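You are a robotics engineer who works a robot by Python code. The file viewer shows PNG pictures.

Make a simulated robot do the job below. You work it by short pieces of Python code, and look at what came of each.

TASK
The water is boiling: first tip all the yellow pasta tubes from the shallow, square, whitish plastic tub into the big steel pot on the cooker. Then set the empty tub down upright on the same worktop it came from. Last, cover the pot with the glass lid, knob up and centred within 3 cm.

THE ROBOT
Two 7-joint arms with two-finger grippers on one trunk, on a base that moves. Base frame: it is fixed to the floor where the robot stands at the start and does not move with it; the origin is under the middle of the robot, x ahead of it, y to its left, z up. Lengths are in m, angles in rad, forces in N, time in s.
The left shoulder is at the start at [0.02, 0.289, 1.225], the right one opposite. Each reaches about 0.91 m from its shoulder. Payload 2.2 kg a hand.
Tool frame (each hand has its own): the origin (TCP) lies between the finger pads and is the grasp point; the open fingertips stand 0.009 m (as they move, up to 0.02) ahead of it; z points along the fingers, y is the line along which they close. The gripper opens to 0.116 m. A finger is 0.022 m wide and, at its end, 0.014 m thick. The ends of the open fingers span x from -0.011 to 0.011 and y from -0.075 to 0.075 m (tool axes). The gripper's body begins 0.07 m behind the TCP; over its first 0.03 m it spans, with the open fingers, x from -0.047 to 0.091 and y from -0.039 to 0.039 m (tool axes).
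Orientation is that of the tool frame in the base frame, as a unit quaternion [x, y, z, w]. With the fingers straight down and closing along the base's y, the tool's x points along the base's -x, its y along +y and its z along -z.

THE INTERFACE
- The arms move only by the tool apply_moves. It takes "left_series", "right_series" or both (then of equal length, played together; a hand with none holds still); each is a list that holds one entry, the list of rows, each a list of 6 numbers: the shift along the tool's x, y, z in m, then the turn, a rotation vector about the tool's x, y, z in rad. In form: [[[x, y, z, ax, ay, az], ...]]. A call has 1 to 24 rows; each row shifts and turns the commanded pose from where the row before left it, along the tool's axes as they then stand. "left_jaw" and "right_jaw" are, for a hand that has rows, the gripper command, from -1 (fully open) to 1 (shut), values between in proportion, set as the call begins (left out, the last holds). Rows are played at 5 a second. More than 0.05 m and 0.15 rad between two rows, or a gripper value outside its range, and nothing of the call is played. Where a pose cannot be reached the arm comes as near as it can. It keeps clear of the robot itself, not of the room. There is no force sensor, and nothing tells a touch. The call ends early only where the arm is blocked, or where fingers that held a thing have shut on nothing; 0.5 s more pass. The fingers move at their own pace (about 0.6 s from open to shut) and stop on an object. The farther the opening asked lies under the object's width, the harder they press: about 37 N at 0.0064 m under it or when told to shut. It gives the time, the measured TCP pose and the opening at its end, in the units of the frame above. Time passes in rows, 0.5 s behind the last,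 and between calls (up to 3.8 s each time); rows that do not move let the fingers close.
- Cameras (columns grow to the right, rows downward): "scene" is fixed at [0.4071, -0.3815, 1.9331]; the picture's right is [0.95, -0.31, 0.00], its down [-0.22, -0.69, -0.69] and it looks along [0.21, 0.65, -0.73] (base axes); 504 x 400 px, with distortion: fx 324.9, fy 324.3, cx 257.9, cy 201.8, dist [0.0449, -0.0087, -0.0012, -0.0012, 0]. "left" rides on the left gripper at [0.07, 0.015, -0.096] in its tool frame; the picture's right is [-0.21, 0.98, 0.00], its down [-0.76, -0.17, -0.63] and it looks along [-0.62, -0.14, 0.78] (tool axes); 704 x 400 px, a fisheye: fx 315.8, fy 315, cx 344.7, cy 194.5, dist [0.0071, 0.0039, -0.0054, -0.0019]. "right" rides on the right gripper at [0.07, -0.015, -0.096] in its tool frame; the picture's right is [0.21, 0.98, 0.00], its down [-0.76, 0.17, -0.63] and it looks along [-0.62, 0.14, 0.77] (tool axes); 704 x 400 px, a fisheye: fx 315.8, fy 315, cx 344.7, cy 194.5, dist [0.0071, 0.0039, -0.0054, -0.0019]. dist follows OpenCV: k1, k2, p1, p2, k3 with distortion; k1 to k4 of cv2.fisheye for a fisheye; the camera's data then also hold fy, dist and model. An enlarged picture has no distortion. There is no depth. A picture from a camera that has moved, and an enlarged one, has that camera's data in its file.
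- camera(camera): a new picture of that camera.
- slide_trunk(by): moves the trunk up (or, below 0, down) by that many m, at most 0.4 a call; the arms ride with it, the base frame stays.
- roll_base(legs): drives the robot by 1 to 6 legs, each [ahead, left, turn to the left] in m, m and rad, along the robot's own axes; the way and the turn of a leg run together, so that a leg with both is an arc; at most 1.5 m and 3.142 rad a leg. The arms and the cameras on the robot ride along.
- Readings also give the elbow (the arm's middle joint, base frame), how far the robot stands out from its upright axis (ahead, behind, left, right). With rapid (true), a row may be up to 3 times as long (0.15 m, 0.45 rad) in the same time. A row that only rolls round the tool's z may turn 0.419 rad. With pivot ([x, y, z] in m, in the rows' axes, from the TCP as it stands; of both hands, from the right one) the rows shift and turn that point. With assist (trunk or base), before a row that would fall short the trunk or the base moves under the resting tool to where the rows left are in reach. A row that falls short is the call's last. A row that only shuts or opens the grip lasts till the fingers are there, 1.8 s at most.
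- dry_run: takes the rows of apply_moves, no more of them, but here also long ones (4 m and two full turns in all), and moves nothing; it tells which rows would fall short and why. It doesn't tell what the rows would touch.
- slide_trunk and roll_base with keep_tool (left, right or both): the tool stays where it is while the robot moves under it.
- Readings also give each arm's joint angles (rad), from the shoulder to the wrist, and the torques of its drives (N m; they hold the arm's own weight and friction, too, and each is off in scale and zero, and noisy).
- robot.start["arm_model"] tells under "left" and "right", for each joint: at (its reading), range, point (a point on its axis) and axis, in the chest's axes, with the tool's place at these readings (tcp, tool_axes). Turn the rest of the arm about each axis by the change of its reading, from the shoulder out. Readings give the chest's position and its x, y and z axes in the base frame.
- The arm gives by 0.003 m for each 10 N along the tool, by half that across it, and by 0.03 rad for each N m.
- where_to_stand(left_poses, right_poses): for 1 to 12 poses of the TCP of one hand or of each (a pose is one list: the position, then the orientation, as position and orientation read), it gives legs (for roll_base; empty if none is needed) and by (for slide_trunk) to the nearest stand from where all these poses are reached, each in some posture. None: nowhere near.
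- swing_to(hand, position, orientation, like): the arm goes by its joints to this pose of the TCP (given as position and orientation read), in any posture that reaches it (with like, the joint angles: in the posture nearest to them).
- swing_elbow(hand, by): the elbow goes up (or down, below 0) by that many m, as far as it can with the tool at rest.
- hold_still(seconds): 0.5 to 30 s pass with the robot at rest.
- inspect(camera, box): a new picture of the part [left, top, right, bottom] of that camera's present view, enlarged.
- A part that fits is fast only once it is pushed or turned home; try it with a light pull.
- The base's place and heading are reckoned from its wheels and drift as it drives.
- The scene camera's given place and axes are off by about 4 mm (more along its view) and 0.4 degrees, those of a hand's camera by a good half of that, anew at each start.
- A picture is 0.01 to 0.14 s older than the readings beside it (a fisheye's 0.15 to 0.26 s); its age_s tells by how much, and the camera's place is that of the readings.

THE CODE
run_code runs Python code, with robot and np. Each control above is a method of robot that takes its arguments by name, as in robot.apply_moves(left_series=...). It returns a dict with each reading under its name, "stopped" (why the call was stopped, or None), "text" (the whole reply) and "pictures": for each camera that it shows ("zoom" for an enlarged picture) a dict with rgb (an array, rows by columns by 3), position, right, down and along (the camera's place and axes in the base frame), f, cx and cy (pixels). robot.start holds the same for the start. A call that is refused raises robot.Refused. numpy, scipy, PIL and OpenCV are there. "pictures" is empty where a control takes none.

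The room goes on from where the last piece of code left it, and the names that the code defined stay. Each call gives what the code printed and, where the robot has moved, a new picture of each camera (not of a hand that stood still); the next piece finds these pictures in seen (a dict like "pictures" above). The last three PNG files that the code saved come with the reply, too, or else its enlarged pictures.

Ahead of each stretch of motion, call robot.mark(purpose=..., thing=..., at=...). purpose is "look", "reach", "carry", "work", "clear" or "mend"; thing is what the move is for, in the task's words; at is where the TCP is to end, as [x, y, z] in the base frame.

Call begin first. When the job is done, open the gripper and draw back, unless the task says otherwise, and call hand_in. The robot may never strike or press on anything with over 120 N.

Request:
begin()

```text
The code runs in /workdir/runs/start0.
time: 0.0
left_position: [0.3484, 0.5198, 1.3481]
left_orientation: [0.001, 1.0, -0.001, -0.001]
left_width: 0.1142
left_joint angles: [2.936, -0.119, -0.831, 1.663, 0.234, -1.426, -0.846]
left_joint torques: [11.89, -5.15, -2.57, -7.63, 0.12, -0.08, 0.04]
left_elbow: [0.1162, 0.2672, 1.5767]
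right_position: [0.3993, 0.047, 1.427]
right_orientation: [-0.001, 1.0, -0.001, -0.001]
right_width: 0.1142
right_joint angles: [2.717, -0.169, 0.944, 0.977, -0.251, -1.77, 0.88]
right_joint torques: [14.5, 8.38, 2.35, -5.03, 0.14, -0.03, -0.09]
right_elbow: [0.1826, -0.2052, 1.5408]
trunk travel left (down, up): [-0.368, 0.122]
robot x, y, heading: [0.0018, 0.0025, -0.001]
stands out: [0.454, 0.275, 0.595, 0.352]
chest position: [0.0042, 0.0041, 1.2228]
chest axes: [[1.0, 0.0, -0.0029], [0.0, 1.0, -0.0023], [0.0029, 0.0023, 1.0]]
at 0 s; pictures: scene, right, left
```

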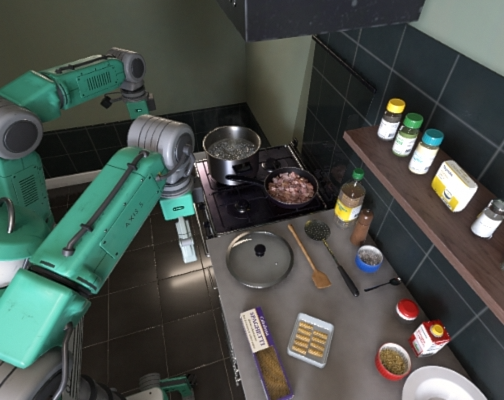

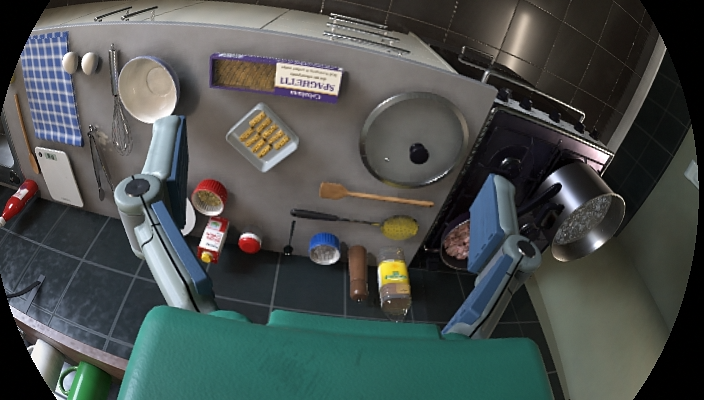

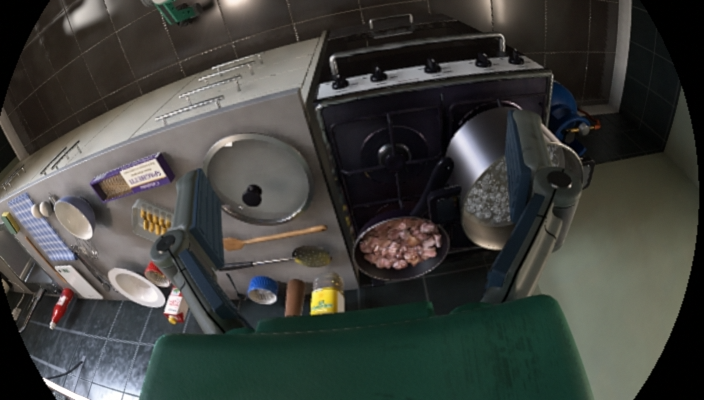

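```python
import json
s=robot.start
print(s.keys())
for k,p in s['pictures'].items():
    print(k,{a:b for a,b in p.items() if a!='rgb'})
print(s['arm_model'])
r=robot.inspect(camera='scene',box=[180,100,330,220])
print({a:b for a,b in r['pictures']['zoom'].items() if a!='rgb'}, r['pictures']['zoom']['rgb'].shape)
zs_pot=r['pictures']['zoom']
zs_tub=robot.inspect(camera='scene',box=[265,300,355,380])['pictures']['zoom']
zs_lid=robot.inspect(camera='scene',box=[210,215,310,300])['pictures']['zoom']
```

```text
dict_keys(['stopped', 'text', 'time', 'left_position', 'left_orientation', 'left_width', 'left_joint angles', 'left_joint torques', 'left_elbow', 'right_position', 'right_orientation', 'right_width', 'right_joint angles', 'right_joint torques', 'right_elbow', 'trunk travel left (down, up)', 'robot x, y, heading', 'stands out', 'chest position', 'chest axes', 'pictures', 'arm_model'])
scene {'position': array([ 0.4071, -0.3815,  1.9331]), 'right': array([ 0.9515, -0.3077,  0.    ]), 'down': array([-0.2241, -0.6931, -0.6851]), 'along': array([ 0.2108,  0.6519, -0.7284]), 'f': 324.9, 'cx': 257.9, 'cy': 201.8, 'fy': 324.3, 'dist': array([ 0.0449, -0.0087, -0.0012, -0.0012,  0.    ]), 'model': 'radial', 'age_s': 0.109}
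right {'position': array([0.3292, 0.0307, 1.5238]), 'right': array([-0.216 ,  0.9764,  0.0011]), 'down': array([0.7575, 0.1669, 0.631 ]), 'along': array([ 0.6159,  0.1372, -0.7757]), 'f': 315.8, 'cx': 344.7, 'cy': 194.5, 'fy': 315.0, 'dist': array([ 0.0071,  0.0039, -0.0054, -0.0019]), 'model': 'fisheye', 'age_s': 0.205}
left {'position': array([0.2787, 0.5343, 1.4416]), 'right': array([ 2.149e-01,  9.766e-01, -8.000e-04]), 'down': array([ 0.7568, -0.166 ,  0.6322]), 'along': array([ 0.6173, -0.1365, -0.7748]), 'f': 315.8, 'cx': 344.7, 'cy': 194.5, 'fy': 315.0, 'dist': array([ 0.0071,  0.0039, -0.0054, -0.0019]), 'model': 'fisheye', 'age_s': 0.185}
{'left': {'at': [2.93564, -0.11868, -0.83147, 1.66347, 0.2344, -1.42593, -0.84683], 'range': [[-1.15192, 2.96706], [-0.40143, 2.56563], [-2.56563, 2.56563], [0.03491, 2.51327], [-2.86234, 2.86234], [-2.00713, 2.00713], [-3.00197, 3.00197]], 'point': [[0.0165, 0.2128, 0.0016], [0.0165, 0.2857, 0.0018], [0.0383, 0.2726, 0.1079], [0.1106, 0.2647, 0.3541], [0.1893, 0.3429, 0.3694], [0.3392, 0.5124, 0.3378], [0.3395, 0.5126, 0.2828]], 'axis': [[0.0, -1.0, -0.0023], [-0.9794, -0.0005, 0.2017], [-0.2003, 0.1207, -0.9723], [-0.7077, 0.6685, 0.2288], [-0.6561, -0.7419, 0.1383], [0.7492, -0.6623, 0.0013], [-0.005, -0.0037, 1.0]], 'slides': [False, False, False, False, False, False, False], 'tcp': [0.3403, 0.5131, 0.1302], 'tool_axes': [[-1.0, 0.0, -0.005], [0.0, 1.0, 0.0037], [0.005, 0.0037, -1.0]]}, 'right': {'at': [2.71695, -0.1686, 0.94475, 0.97651, -0.25098, -1.76924, 0.88034], 'range': [[-1.15192, 2.96706], [-0.40143, 2.56563], [-2.56563, 2.56563], [0.03491, 2.51327], [-2.86234, 2.86234], [-2.00713, 2.00713], [-3.00197, 3.00197]], 'point': [[0.0165, -0.2185, 0.0006], [0.0165, -0.2914, 0.0004], [0.0605, -0.2733, 0.0987], [0.1783, -0.2061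, 0.3166], [0.2474, -0.1346, 0.3682], [0.3897, 0.038, 0.4147], [0.3899, 0.0383, 0.3597]], 'axis': [[0.0, -1.0, -0.0023], [0.9124, 0.001, -0.4094], [0.4036, 0.1657, 0.8998], [-0.7795, 0.5771, 0.2434], [0.6228, 0.7554, 0.2037], [0.7716, -0.6361, -0.0003], [0.0041, 0.0054, -1.0]], 'slides': [False, False, False, False, False, False, False], 'tcp': [0.3905, 0.0391, 0.2071], 'tool_axes': [[-1.0, -0.001, -0.0041], [-0.001, 1.0, 0.0054], [0.0041, 0.0054, -1.0]]}}
{'position': array([ 0.4071, -0.3815,  1.9331]), 'right': array([ 0.9515, -0.3077,  0.    ]), 'down': array([-0.2241, -0.6931, -0.6851]), 'along': array([ 0.2108,  0.6519, -0.7284]), 'f': 1074.0, 'cx': 261.2, 'cy': 335.2, 'age_s': 0.109} (396, 504, 3)
at 0 s; pictures: 002_zoom.png, 003_zoom.png, 004_zoom.png
```

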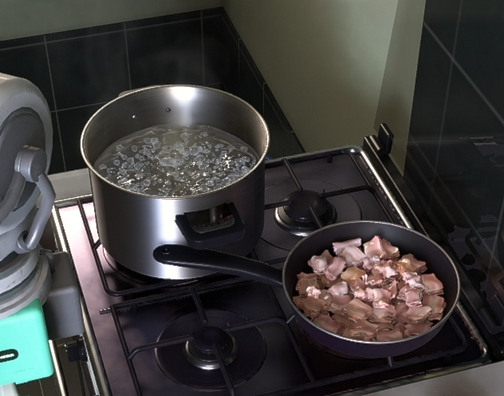

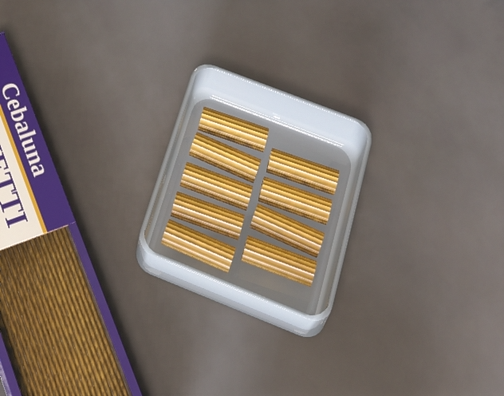

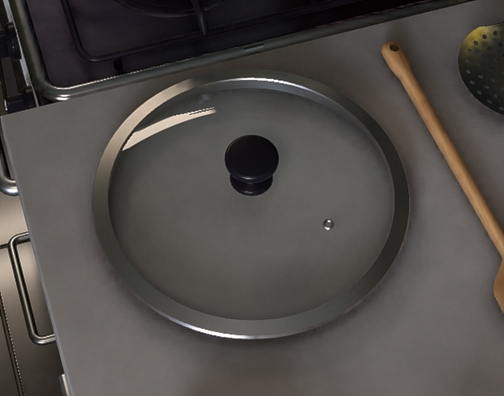

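```python
zr_tub=robot.inspect(camera='right',box=[210,90,315,185])['pictures']['zoom']
zr_lid=robot.inspect(camera='right',box=[345,80,485,200])['pictures']['zoom']
zr_pot=robot.inspect(camera='right',box=[500,145,640,275])['pictures']['zoom']
for z in (zr_tub,zr_lid,zr_pot,zs_tub,zs_lid):
    print({a:b for a,b in z.items() if a!='rgb'}, z['rgb'].shape)
```

```text
{'position': array([0.3292, 0.0307, 1.5238]), 'right': array([-0.216 ,  0.9764,  0.0011]), 'down': array([0.7575, 0.1669, 0.631 ]), 'along': array([ 0.6159,  0.1372, -0.7757]), 'f': 1862.6, 'cx': 879.4, 'cy': 722.2, 'age_s': 0.205} (704, 704, 3)
{'position': array([0.3292, 0.0307, 1.5238]), 'right': array([-0.216 ,  0.9764,  0.0011]), 'down': array([0.7575, 0.1669, 0.631 ]), 'along': array([ 0.6159,  0.1372, -0.7757]), 'f': 1413.2, 'cx': -1.4, 'cy': 627.2, 'age_s': 0.205} (704, 704, 3)
{'position': array([0.3292, 0.0307, 1.5238]), 'right': array([-0.216 ,  0.9764,  0.0011]), 'down': array([0.7575, 0.1669, 0.631 ]), 'along': array([ 0.6159,  0.1372, -0.7757]), 'f': 819.9, 'cx': -438.6, 'cy': 289.6, 'age_s': 0.205} (704, 704, 3)
{'position': array([ 0.4071, -0.3815,  1.9331]), 'right': array([ 0.9515, -0.3077,  0.    ]), 'down': array([-0.2241, -0.6931, -0.6851]), 'along': array([ 0.2108,  0.6519, -0.7284]), 'f': 1630.3, 'cx': -8.2, 'cy': -491.2, 'age_s': 0.109} (396, 504, 3)
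{'position': array([ 0.4071, -0.3815,  1.9331]), 'right': array([ 0.9515, -0.3077,  0.    ]), 'down': array([-0.2241, -0.6931, -0.6851]), 'along': array([ 0.2108,  0.6519, -0.7284]), 'f': 1514.0, 'cx': 242.1, 'cy': -61.7, 'age_s': 0.109} (396, 504, 3)
at 0 s; pictures: 005_zoom.png, 006_zoom.png, 007_zoom.png
```

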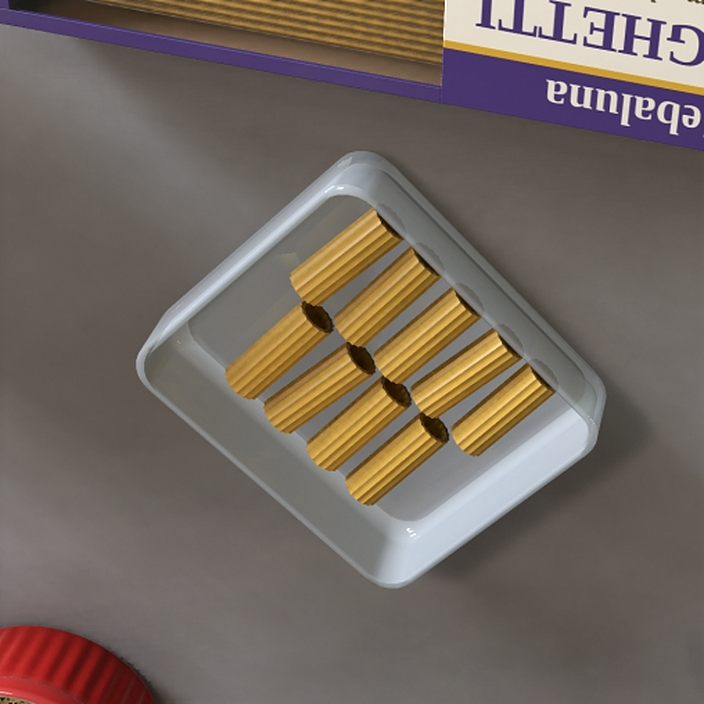

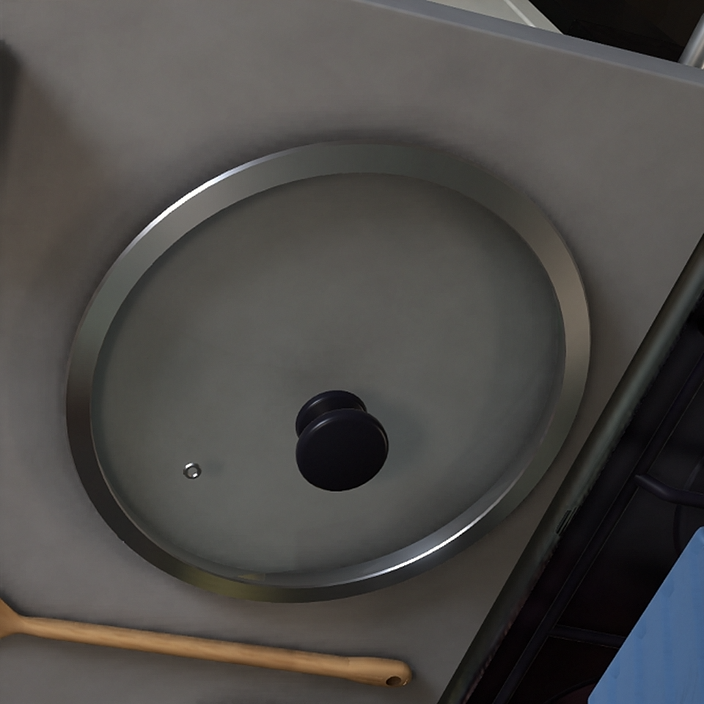

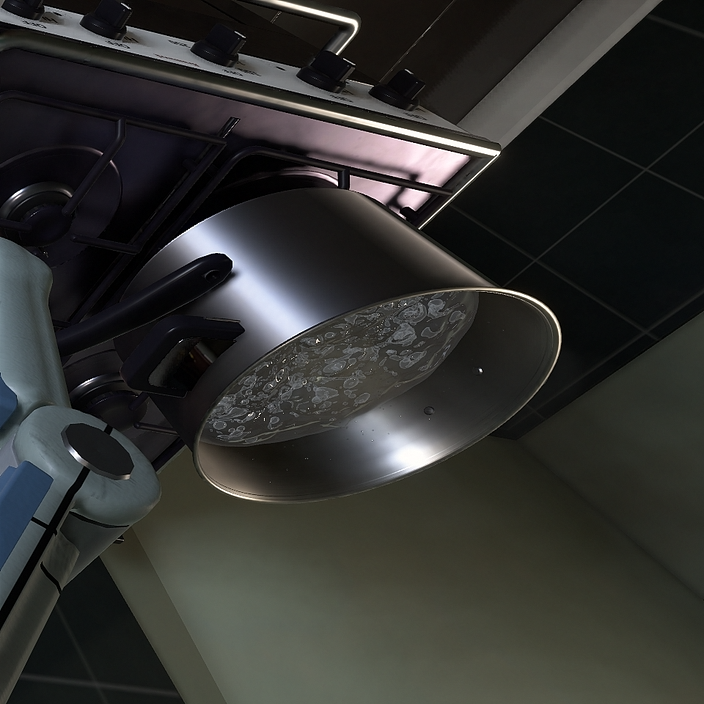

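```python
zl_tub=robot.inspect(camera='left',box=[110,180,200,255])['pictures']['zoom']
zl_lid=robot.inspect(camera='left',box=[190,120,325,235])['pictures']['zoom']
zl_pot=robot.inspect(camera='left',box=[410,90,600,265])['pictures']['zoom']
for z in (zl_tub,zl_lid,zl_pot):
    print({a:b for a,b in z.items() if a!='rgb'}, z['rgb'].shape)
```

```text
{'position': array([0.2787, 0.5343, 1.4416]), 'right': array([ 2.149e-01,  9.766e-01, -8.000e-04]), 'down': array([ 0.7568, -0.166 ,  0.6322]), 'along': array([ 0.6173, -0.1365, -0.7748]), 'f': 1616.1, 'cx': 1500.3, 'cy': 203.9, 'age_s': 0.185} (704, 704, 3)
{'position': array([0.2787, 0.5343, 1.4416]), 'right': array([ 2.149e-01,  9.766e-01, -8.000e-04]), 'down': array([ 0.7568, -0.166 ,  0.6322]), 'along': array([ 0.6173, -0.1365, -0.7748]), 'f': 1464.5, 'cx': 795.5, 'cy': 441.2, 'age_s': 0.185} (704, 704, 3)
{'position': array([0.2787, 0.5343, 1.4416]), 'right': array([ 2.149e-01,  9.766e-01, -8.000e-04]), 'down': array([ 0.7568, -0.166 ,  0.6322]), 'along': array([ 0.6173, -0.1365, -0.7748]), 'f': 794.6, 'cx': -167.0, 'cy': 413.5, 'age_s': 0.185} (704, 704, 3)
at 0 s; pictures: 008_zoom.png, 009_zoom.png, 010_zoom.png
```

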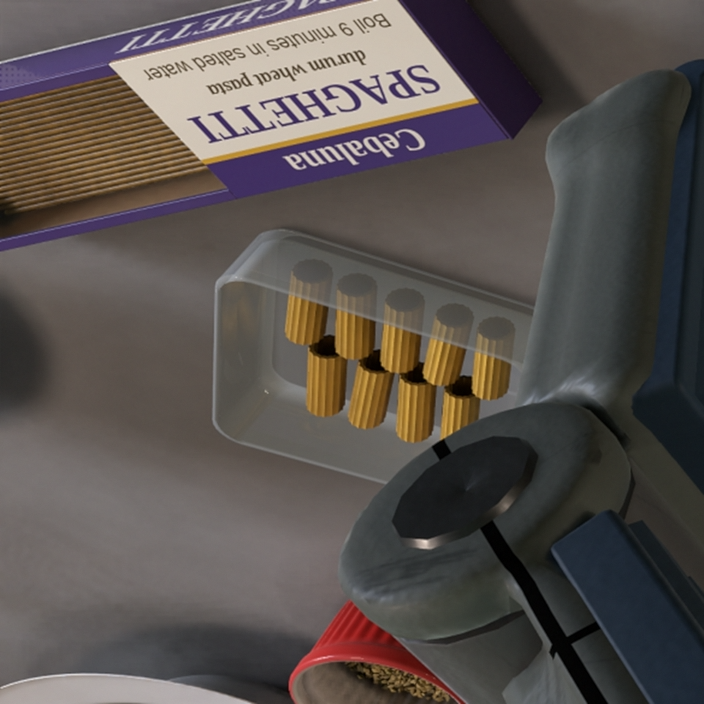

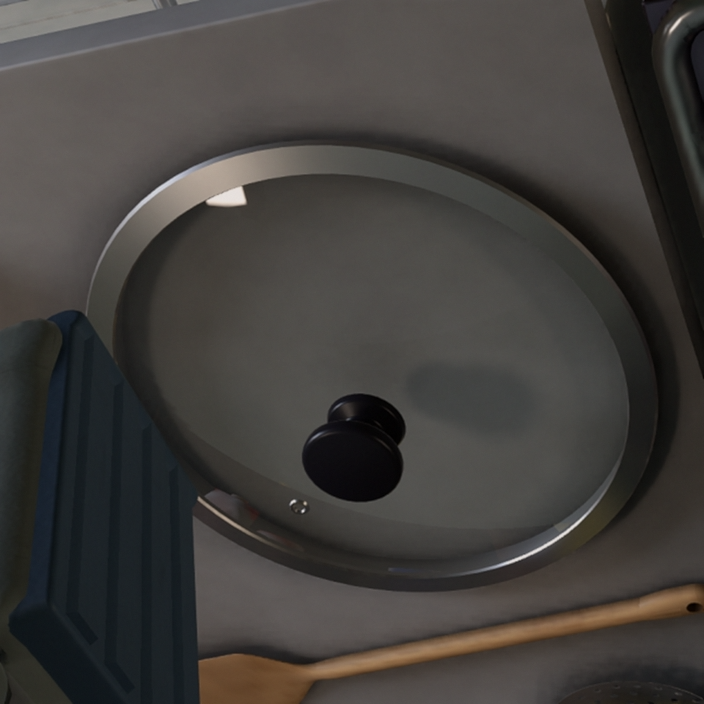

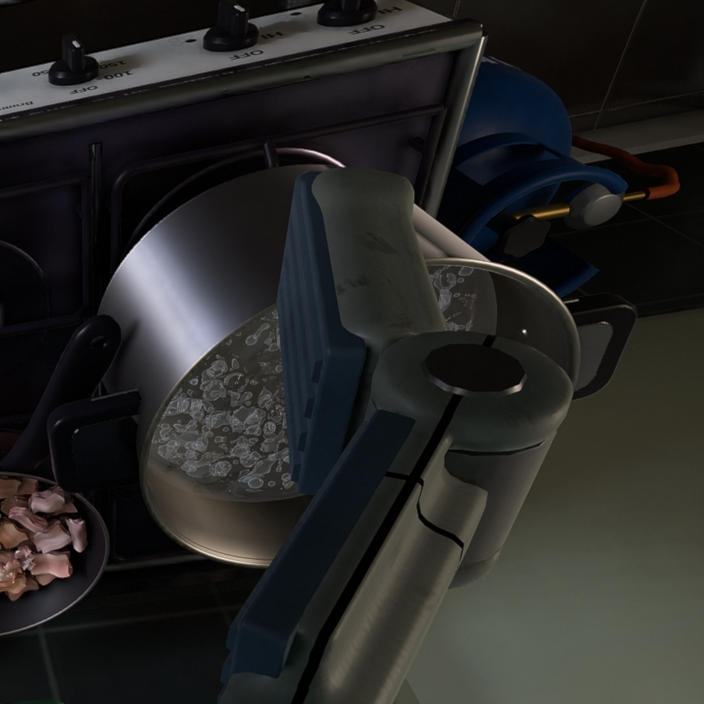

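```python
import cv2
from scipy.optimize import least_squares
from scipy.spatial.transform import Rotation as Rot
from PIL import Image, ImageDraw
def ray(p,u,v):
    f=p['f']; fy=p.get('fy',f)
    m=p.get('model',None)
    if m=='fisheye':
        K=np.array([[f,0,p['cx']],[0,fy,p['cy']],[0,0,1.]])
        x,y=cv2.fisheye.undistortPoints(np.array([[[u,v]]],float),K,np.array(p['dist'],float)).ravel()
    elif m=='radial':
        K=np.array([[f,0,p['cx']],[0,fy,p['cy']],[0,0,1.]])
        x,y=cv2.undistortPoints(np.array([[[u,v]]],float),K,np.array(p['dist'],float)).ravel()
    else:
        x=(u-p['cx'])/f; y=(v-p['cy'])/fy
    d=x*np.array(p['right'])+y*np.array(p['down'])+np.array(p['along'])
    return np.array(p['position']),d/np.linalg.norm(d)
def proj(p,X):
    X=np.atleast_2d(np.array(X,float))-p['position']
    c=np.stack([X@p['right'],X@p['down'],X@p['along']],1)
    f=p['f']; fy=p.get('fy',f); m=p.get('model',None)
    K=np.array([[f,0,p['cx']],[0,fy,p['cy']],[0,0,1.]])
    if m=='fisheye':
        return cv2.fisheye.projectPoints(c[None],np.zeros(3),np.zeros(3),K,np.array(p['dist'],float))[0][0]
    if m=='radial':
        return cv2.projectPoints(c,np.zeros(3),np.zeros(3),K,np.array(p['dist'],float))[0][:,0]
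    return np.stack([f*c[:,0]/c[:,2]+p['cx'],fy*c[:,1]/c[:,2]+p['cy']],1)
def tri(obs):
    A=np.zeros((3,3));b=np.zeros(3);rs=[]
    for p,u,v in obs:
        o,d=ray(p,u,v);M=np.eye(3)-np.outer(d,d);A+=M;b+=M@o;rs.append((o,M))
    X=np.linalg.solve(A,b)
    return X,[round(float(np.linalg.norm(M@(X-o))),4) for o,M in rs]
def onz(p,u,v,z):
    o,d=ray(p,u,v);return o+d*(z-o[2])/d[2]
np.set_printoptions(precision=4,suppress=True)
print('knob top',tri([(zs_lid,251.5,156.5),(zr_lid,342.5,450),(zl_lid,352.5,463)]))
print('vent',tri([(zs_lid,328,224.5),(zr_lid,192,470),(zl_lid,299,507)]))
print('spat hole',tri([(zs_lid,393,47),(zr_lid,395,680),(zl_lid,693,607)]))
# tub corners
print('A',tri([(zs_tub,146,248),(zr_tub,352,166)]))
print('A',tri([(zs_tub,143,243),(zr_tub,352,166),(zl_tub,219,283)]))
print('B',tri([(zs_tub,201,67),(zr_tub,597,437)]))
print('C',tri([(zs_tub,369,127),(zr_tub,392,586)]))
print('D',tri([(zs_tub,320,317),(zr_tub,138,364),(zl_tub,221,434)]))
for n,z in dict(zs_tub=zs_tub,zs_pot=zs_pot).items():
    Image.fromarray(z['rgb']).resize((1008,792),Image.LANCZOS).save(n+'.png')
```

```text
knob top (array([0.6285, 0.2623, 0.9666]), [0.0057, 0.0057, 0.0021])
vent (array([0.6732, 0.2076, 0.9325]), [0.0065, 0.0062, 0.0024])
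spat hole (array([0.7905, 0.3658, 0.9195]), [0.0057, 0.0064, 0.0023])
A (array([ 0.5999, -0.085 ,  0.9393]), [0.0026, 0.0026])
A (array([ 0.6002, -0.083 ,  0.9425]), [0.0039, 0.0007, 0.0033])
B (array([0.6721, 0.0039, 0.9537]), [0.0054, 0.0054])
C (array([ 0.7546, -0.0625,  0.9511]), [0.0044, 0.0044])
D (array([ 0.6839, -0.1515,  0.9414]), [0.0062, 0.0054, 0.0026])
at 0 s; pictures: zs_tub.png, zs_pot.png
```

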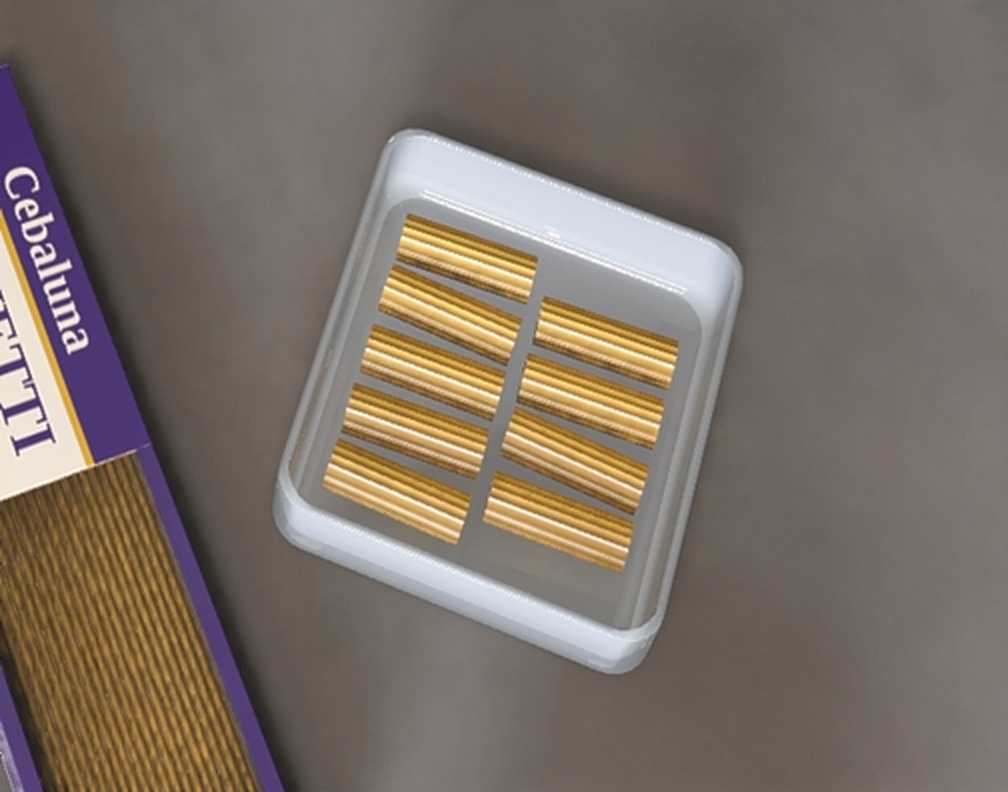

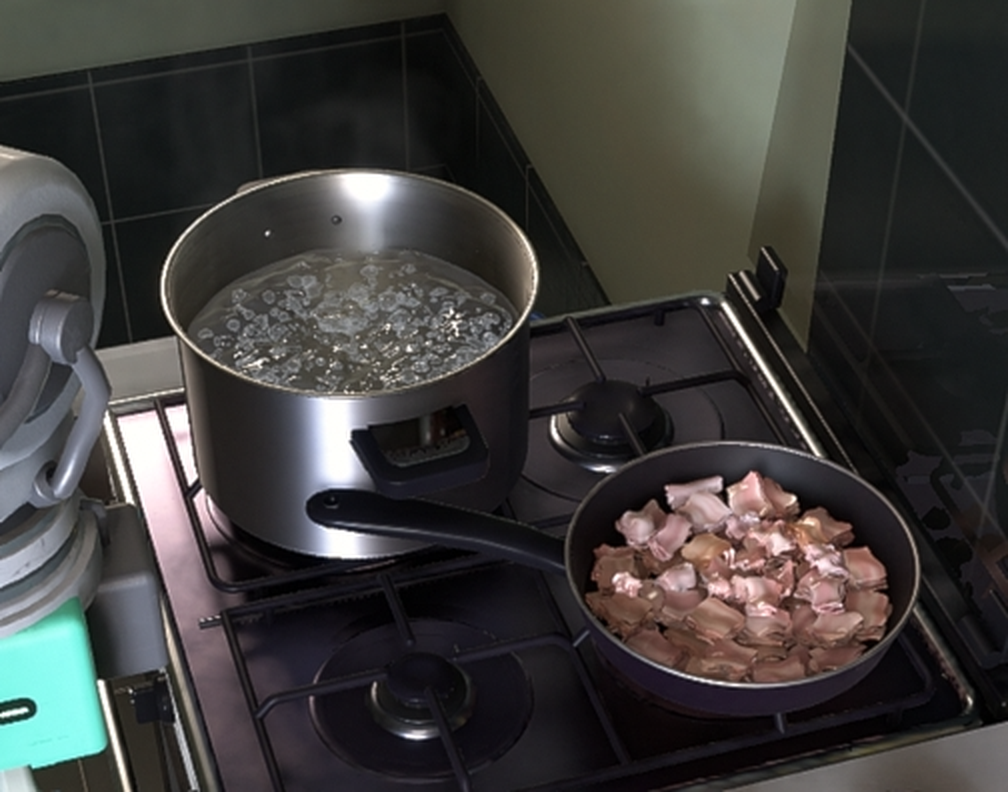

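```python
zs_hood=robot.inspect(camera='scene',box=[190,0,450,200])['pictures']['zoom']
zs_fing=robot.inspect(camera='scene',box=[145,190,235,275])['pictures']['zoom']
zs_all=robot.inspect(camera='scene',box=[190,150,504,400])['pictures']['zoom']
for n,z in dict(zs_hood=zs_hood,zs_fing=zs_fing,zs_all=zs_all).items():
    Image.fromarray(z['rgb']).resize((1008,792),Image.LANCZOS).save(n+'.png')
print(proj(zs_fing,[[0.3993,0.047-0.057,1.418],[0.3993,0.047+0.057,1.418],[0.3993,0.047-0.072,1.418]])*2)
print(proj(s['pictures']['scene'],[[0.3993,0.047-0.057,1.418],[0.3993,0.047+0.057,1.418],[0.3484,0.5198,1.348]]))
```

```text
[[534.1113 586.9436]
 [444.7421 189.139 ]
 [547.5024 646.5504]]
[[193.4532 253.0962]
 [183.8408 210.3301]
 [148.866  132.9588]]
at 0 s; pictures: zs_hood.png, zs_fing.png, zs_all.png
```

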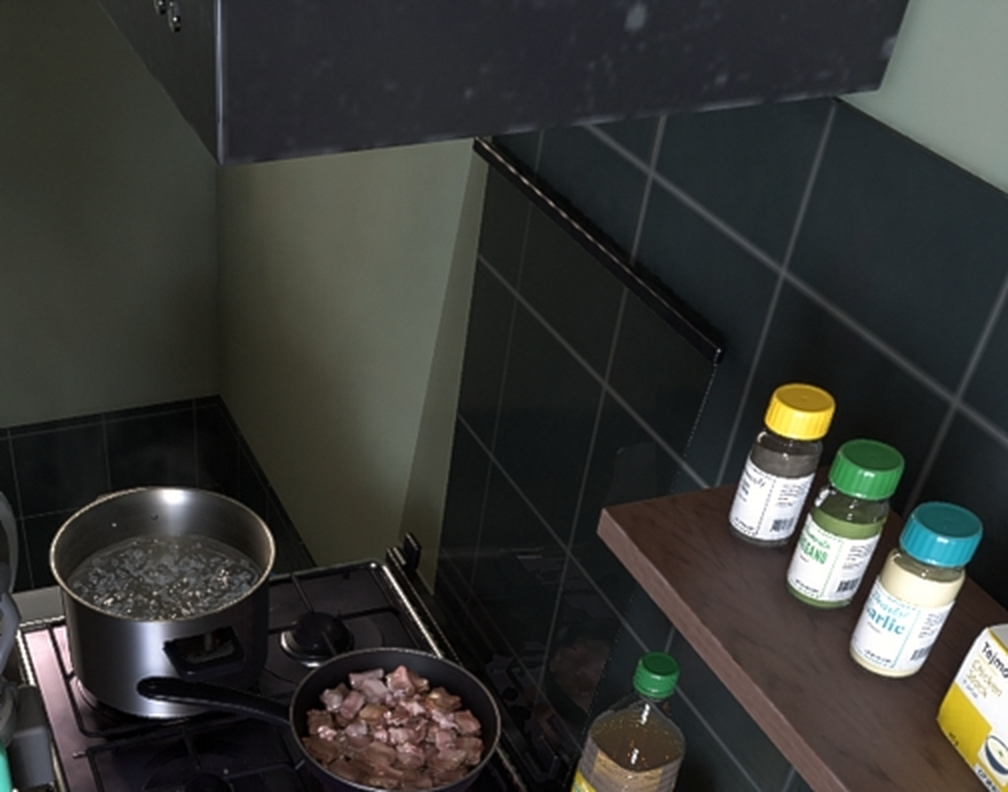

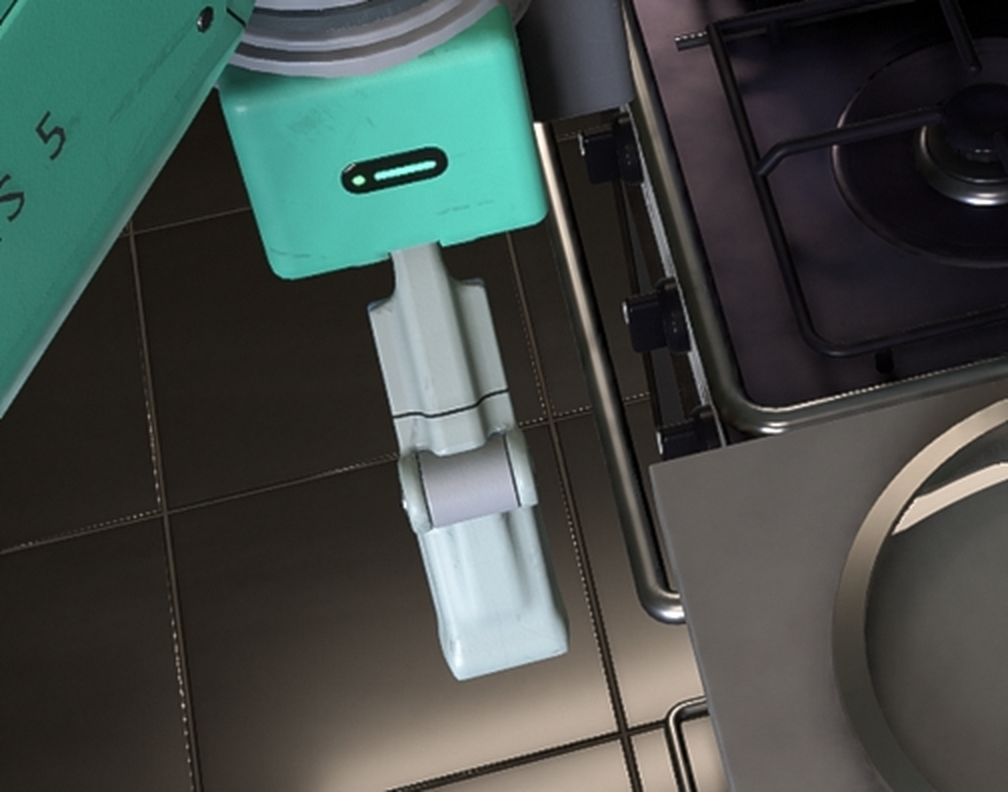

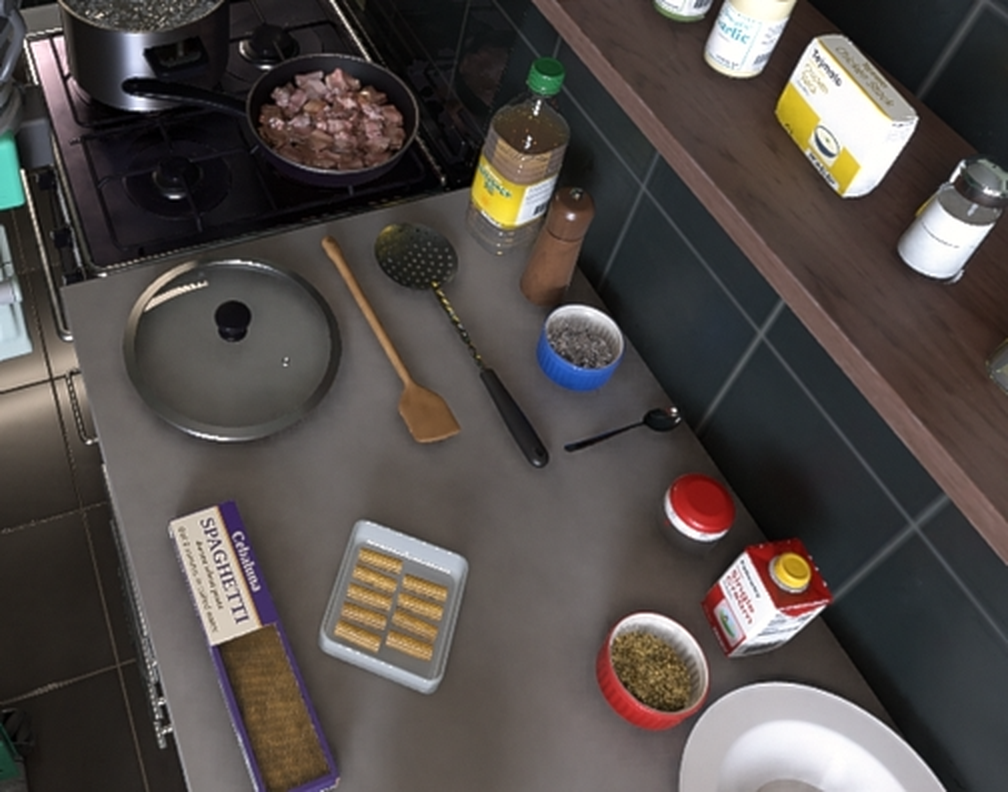

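```python
zr_box=robot.inspect(camera='right',box=[200,30,350,130])['pictures']['zoom']
zl_box=robot.inspect(camera='left',box=[80,135,190,215])['pictures']['zoom']
zs_box=robot.inspect(camera='scene',box=[215,300,315,400])['pictures']['zoom']
Image.fromarray(zr_box['rgb']).save('a.png');Image.fromarray(zl_box['rgb']).save('b.png')
Image.fromarray(zs_box['rgb']).resize((1008,792),Image.LANCZOS).save('c.png')
```

```text
at 0 s; pictures: a.png, b.png, c.png
```

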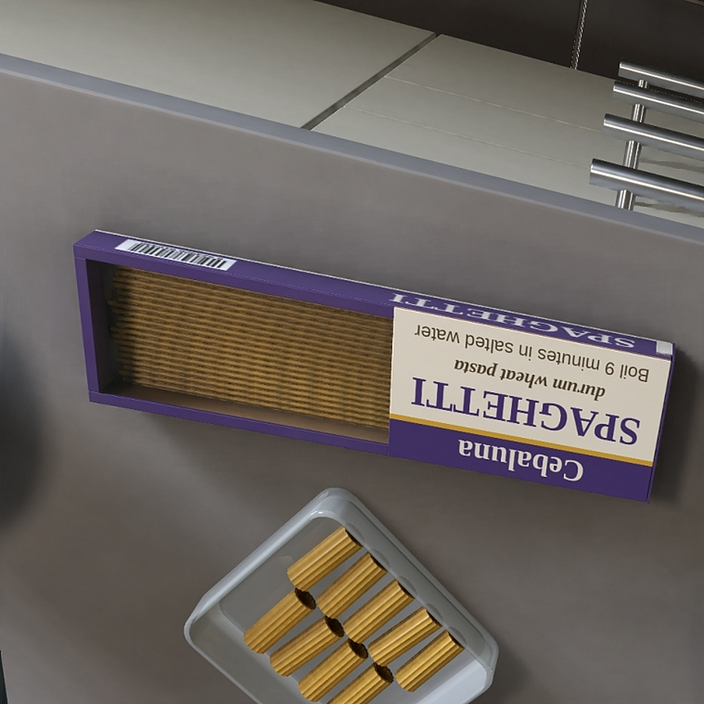

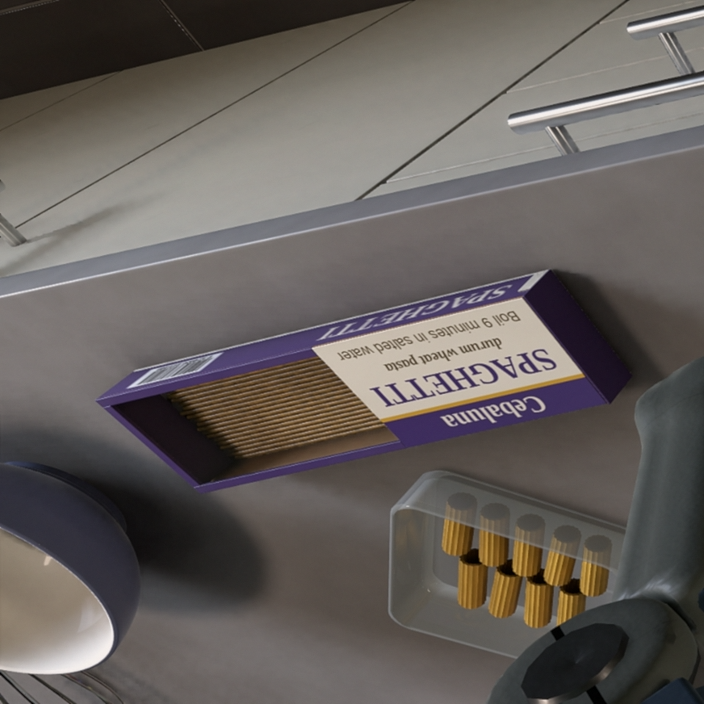

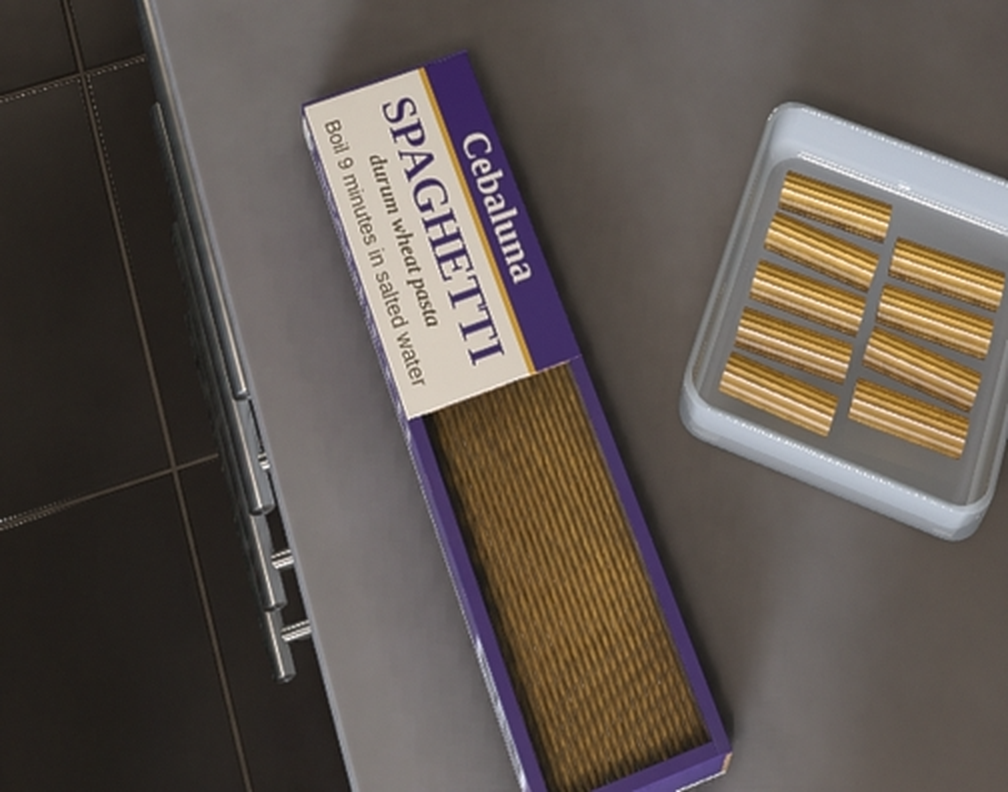

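```python
zr_cor=robot.inspect(camera='right',box=[460,55,540,135])['pictures']['zoom']
zl_cor=robot.inspect(camera='left',box=[270,50,350,130])['pictures']['zoom']
zl_f=robot.inspect(camera='left',box=[130,150,290,345])['pictures']['zoom']
```

```text
at 0 s; pictures: 017_zoom.png, 018_zoom.png, 019_zoom.png
```

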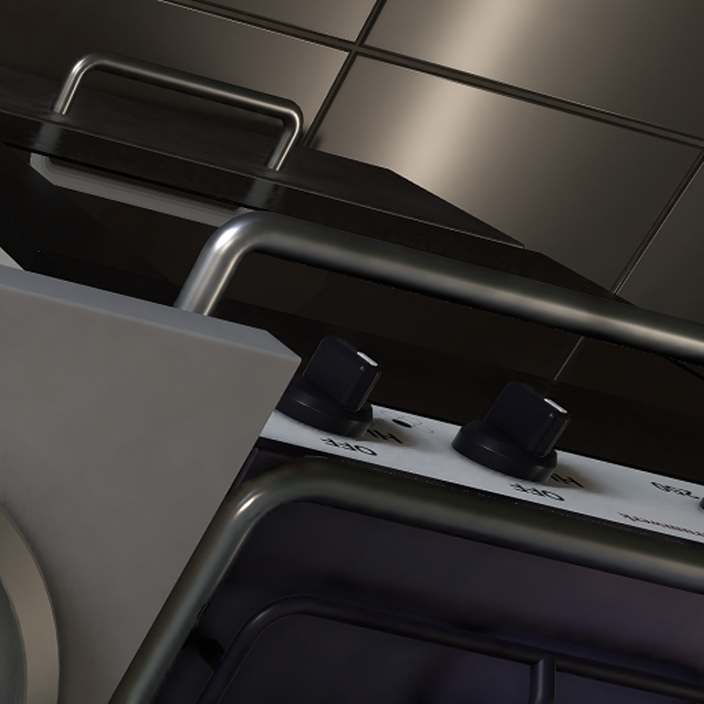

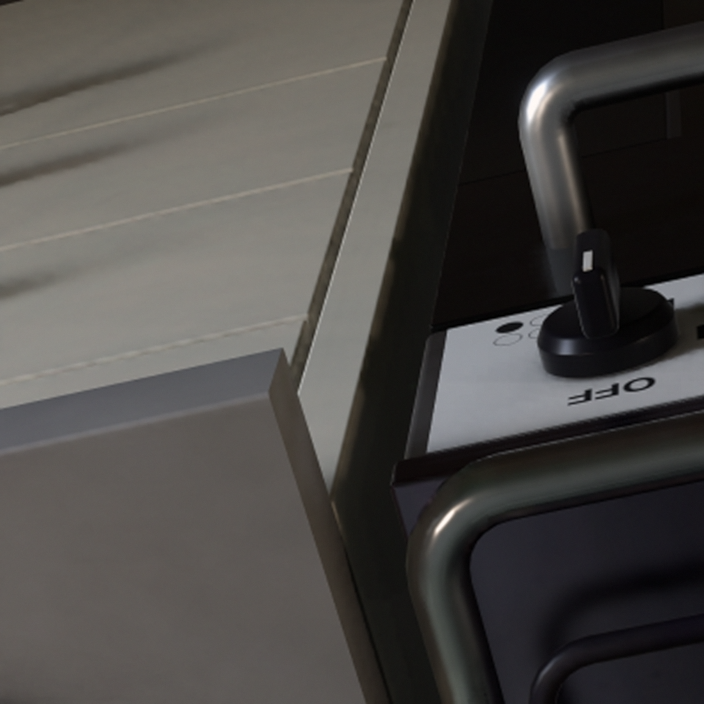

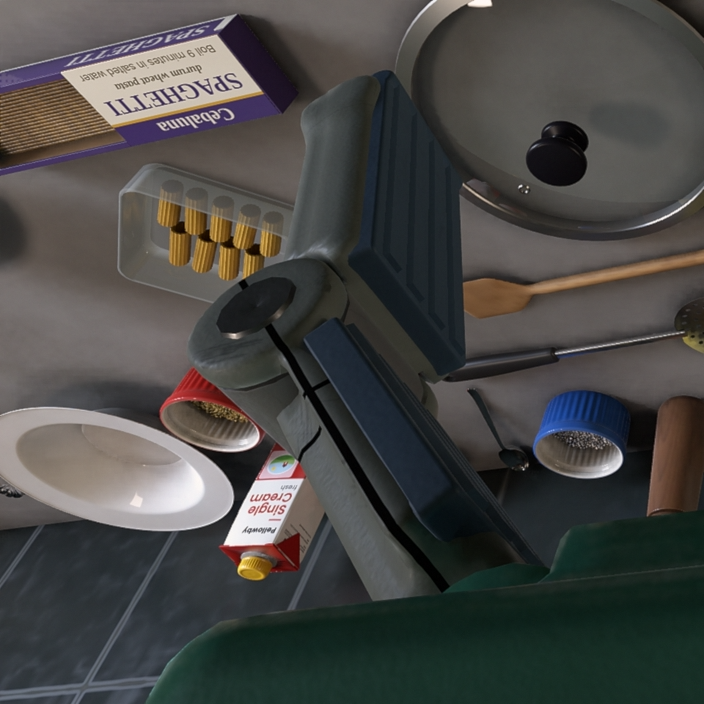

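```python
S,R_,L='s','r','l'
pts={
'knob':[(S,zs_lid,251.5,156.5),(R_,zr_lid,342.5,450),(L,zl_lid,352.5,462)],
'vent':[(S,zs_lid,328,224.5),(R_,zr_lid,192,470),(L,zl_lid,299,507)],
'spat':[(S,zs_lid,393,47),(R_,zr_lid,395,680),(L,zl_lid,693,607)],
'corner':[(S,zs_fing,324.7,232.7),(R_,zr_cor,300,362),(L,zl_cor,269,396)],
'panhole':[(S,zs_pot,165.3,251.2),(R_,zr_pot,212,275),(L,zl_pot,103,341)],
'rivet1':[(S,zs_pot,167.8,109.8),(R_,zr_pot,429,411)],
'rivet2':[(S,zs_pot,133.8,116.3),(R_,zr_pot,481,371),(L,zl_pot,525,331)],
'b1':[(S,zs_box,152,52.5),(R_,zr_box,672,358),(L,zl_box,522,297)],
'b2':[(S,zs_box,203.5,209),(R_,zr_box,393.5,307),(L,zl_box,312,347)],
'b3':[(S,zs_box,210.5,34),(R_,zr_box,653,464),(L,zl_box,584,376)],
'b4':[(S,zs_box,266,186),(R_,zr_box,390,416.5),(L,zl_box,383,420)],
'b5':[(S,zs_box,365.5,376),(R_,zr_box,89,401),(L,zl_box,199,492)],
'b6':[(R_,zr_box,73,246),(L,zl_box,96,401)],
'b7':[(R_,zr_box,95,230),(L,zl_box,135,370)],
}
camp={'s':s['pictures']['scene'],'r':s['pictures']['right'],'l':s['pictures']['left']}
def adj(p,c):
    q=dict(p);Rm=Rot.from_rotvec(c[3:]).as_matrix()
    q['position']=p['position']+c[:3]
    for k in('right','down','along'):q[k]=Rm@p[k]
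    return q
names=list(pts)
X0=np.array([tri([(p,u,v) for _,p,u,v in pts[n]])[0] for n in names])
def res(x):
    C=dict(zip('srl',x[:18].reshape(3,6)));X=x[18:].reshape(-1,3);r=[]
    for n,Xi in zip(names,X):
        for c,p,u,v in pts[n]:
            r+=list((proj(adj(p,C[c]),Xi)[0]-[u,v])/1.0)
    r+=list((proj(adj(zs_fing,C['s']),[0.3993,0.047-0.074,1.419])[0]-[256.5,332])/np.array([3,8]))
    for c,k in zip('srl',(1,.6,.6)):
        r+=list(C[c][:3]/(0.004*k))+list(C[c][3:]/(0.006*k))
    return np.array(r)
o=least_squares(res,np.r_[np.zeros(18),X0.ravel()])
C=dict(zip('srl',o.x[:18].reshape(3,6)));print(C,o.cost)
for n,X in zip(names,o.x[18:].reshape(-1,3)):print(n,X)
print(np.round(o.fun,1))
```

```text
{'s': array([ 0.0031, -0.0012, -0.0001,  0.0002, -0.0065, -0.0013]), 'r': array([-0.0011,  0.0015, -0.0008, -0.0017,  0.0027, -0.0014]), 'l': array([ 0.0003, -0.0004,  0.0013, -0.0001, -0.0017,  0.0013])} 10.510798951680762
knob [0.6331 0.2621 0.9637]
vent [0.6783 0.2072 0.9298]
spat [0.7971 0.3665 0.9155]
corner [0.4601 0.4068 0.9026]
panhole [0.6207 0.6498 0.9859]
rivet1 [0.6896 0.8962 1.0274]
rivet2 [0.6389 0.8965 1.027 ]
b1 [0.5021 0.0662 0.9321]
b2 [ 0.5065 -0.0599  0.9318]
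b3 [0.5519 0.0673 0.9323]
b4 [ 0.5559 -0.0581  0.9315]
b5 [ 0.5783 -0.1961  0.9324]
b6 [ 0.5112 -0.1977  0.9324]
b7 [ 0.5108 -0.1983  0.9046]
[-0.6  1.   0.2  0.5  0.1  0.1  0.2 -0.5 -0.2  0.2 -0.2 -0.4 -0.5  0.2
 -0.3 -0.   0.3  0.3  0.7 -0.2  0.1 -0.6  0.   0.2  0.8 -0.9  0.1 -0.3
 -0.3 -0.3  0.1  0.1  0.   0.  -0.3 -0.1 -0.2 -0.4  0.1  0.3 -1.1  0.8
 -0.1  1.6 -0.3 -1.   0.3  0.5  0.6 -0.3 -0.1  0.5 -0.2 -0.5 -0.4  0.6
 -0.1 -0.8  0.7 -0.1  0.3 -0.6 -0.1  0.3  0.2 -0.5 -0.3 -0.9  0.4  0.7
 -0.   0.1 -0.  -0.1  0.  -0.1  0.   0.1  0.  -0.5  0.8 -0.3 -0.   0.
 -1.1 -0.2 -0.5  0.6 -0.3 -0.5  0.7 -0.4  0.1 -0.2  0.5 -0.  -0.5  0.4]
at 0 s; pictures: none, as the robot has not moved
```

```python
A=lambda c,p:adj(p,C[c])
def fitcircle(obs,x0):
    def r(x):
        out=[]
        t=np.linspace(0,2*np.pi,3000)
        P=np.stack([x[0]+x[3]*np.cos(t),x[1]+x[3]*np.sin(t),0*t+x[2]],1)
        for p,uv in obs:
            for u,v in uv:
                X=onz(p,u,v,x[2]);out.append(np.hypot(*(X[:2]-x[:2]))-x[3])
        return np.array(out)
    o=least_squares(r,x0);return o.x,np.round(o.fun*1000,1)
pot,rr=fitcircle([(A('s',zs_pot),np.array([(161,280),(539,268),(355,169),(350,396),(200,218),(500,212),(215,366),(490,355)])/2-.25),
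 (A('r',zr_pot),[(562,335),(192,455),(480,287),(275,503),(340,316),(420,470),(240,379),(520,408)]),
 (A('l',zl_pot),[(141,470),(450,258),(581,355),(260,568),(220,343),(170,538)])],[.65,.78,1.07,.12])
print('pot',pot,rr)
lid,rr=fitcircle([(A('s',zs_lid),[(92,200),(410,205),(250,338.5),(250,77)]),
 (A('r',zr_lid),[(66,405),(590,340),(365,141),(290,602)]),
 (A('l',zl_lid),[(658,405),(320,143),(420,591),(90,295)])],[.63,.26,.91,.12])
print('lid',lid,rr)
kn,rr=fitcircle([(A('s',zs_lid),[(224.5,158),(279,158),(251,134.5)]),
 (A('r',zr_lid),[(296,452),(389,447),(338,491),(345,408)]),
 (A('l',zl_lid),[(302,458),(403,463),(356,501.5),(350,421)])],[.63,.26,.96,.02])
print('knob',kn,rr)
# tub rim: rounded rectangle
def sdf(X,x):
    c,s_=np.cos(x[3]),np.sin(x[3]);d=X[:2]-x[:2]
    q=np.abs([c*d[0]+s_*d[1],-s_*d[0]+c*d[1]])-(x[4:6]-x[6])
    return np.linalg.norm(np.maximum(q,0))+min(q.max(),0)-x[6]
def rrect(x,n=12):
    P=[]
    for k,(sx,sy) in enumerate([(1,1),(-1,1),(-1,-1),(1,-1)]):
        for t in np.linspace(k*np.pi/2,(k+1)*np.pi/2,n):
            P.append([sx*(x[4]-x[6])+x[6]*np.cos(t),sy*(x[5]-x[6])+x[6]*np.sin(t),0])
    P.append(P[0])
    return np.array(P)@Rot.from_euler('z',x[3]).as_matrix().T+x[:3]
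obs=[(A('s',zs_tub),np.array([(412,127),(570,178),(715,236),(743,272),(705,445),(668,605),(625,639),(460,570),(305,503),(285,470),(335,305),(386,146)])/2-.25),
(A('r',zr_tub),[(136,364),(150,392),(260,487),(368,579),(392,588),(415,580),(500,516),(588,452),(598,430),(585,402),(480,287),(374,173),(352,164),(330,172),(240,255),(148,341)]),
(A('l',zl_tub),[(215,295),(213,360),(214,420),(235,443),(310,464),(380,482),(240,279)])]
def r(x): return np.array([sdf(onz(p,u,v,x[2]),x) for p,uv in obs for u,v in uv])
o=least_squares(r,[.68,-.07,.94,-.68,.056,.06,.012]);tub=o.x;print('tub',tub,np.round(o.fun*1000,1))
def overlay(p,curves,name,k=1):
    im=Image.fromarray(p['rgb']);im=im.resize((im.width*k,im.height*k),Image.LANCZOS);d=ImageDraw.Draw(im)
    for cv,col in zip(curves,['red','lime','cyan','magenta','yellow','orange']*3):
        uv=(proj(p,cv)+.5)*k-.5
        if len(uv)==1:
            u,v=uv[0];d.line([u-5,v,u+5,v],fill=col);d.line([u,v-5,u,v+5],fill=col)
        else: d.line([tuple(a) for a in uv],fill=col)
    im.save(name)
bot=tub.copy();bot[2]=.902;bot[4:6]-=.006
for c,p,n,k in(('s',zs_tub,'a.png',2),('r',zr_tub,'b.png',1),('l',zl_tub,'c.png',1)):
    overlay(A(c,p),[rrect(tub),rrect(bot)],n,k)
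```

```text
pot [0.6717 0.7808 1.0629 0.1267] [ 0.5  0.7  0.7 -0.1  0.2 -1.5  0.1  0.1  0.5  1.2 -0.  -0.   0.8 -1.7
 -2.1 -0.6 -0.3  0.2  0.9  0.6 -1.3  1.2]
lid [0.6341 0.2609 0.9125 0.1261] [ 1.4 -0.1 -0.5 -6.1 -1.7  2.2 -0.   1.8  1.5 -0.6  1.9  0.2]
knob [0.6334 0.2621 0.9633 0.0218] [-1.  -0.4  0.2 -0.6 -0.3  0.4  0.9 -0.3 -0.5  0.9  0.9]
tub [ 0.6849 -0.0736  0.9388 -0.6871  0.0584  0.0626  0.0069] [-0.   2.1  0.6 -0.4  0.2  0.3 -0.6 -1.5 -2.9 -3.1 -2.4 -2.5 -1.8  0.2
  0.4  0.1 -1.8  0.2 -0.1  0.3 -2.5  0.7  3.4  5.4  4.4  2.6  1.8  0.8
 -0.7 -0.1 -0.7  0.6  0.8 -0.3 -3.6]
at 0 s; pictures: a.png, b.png, c.png
```

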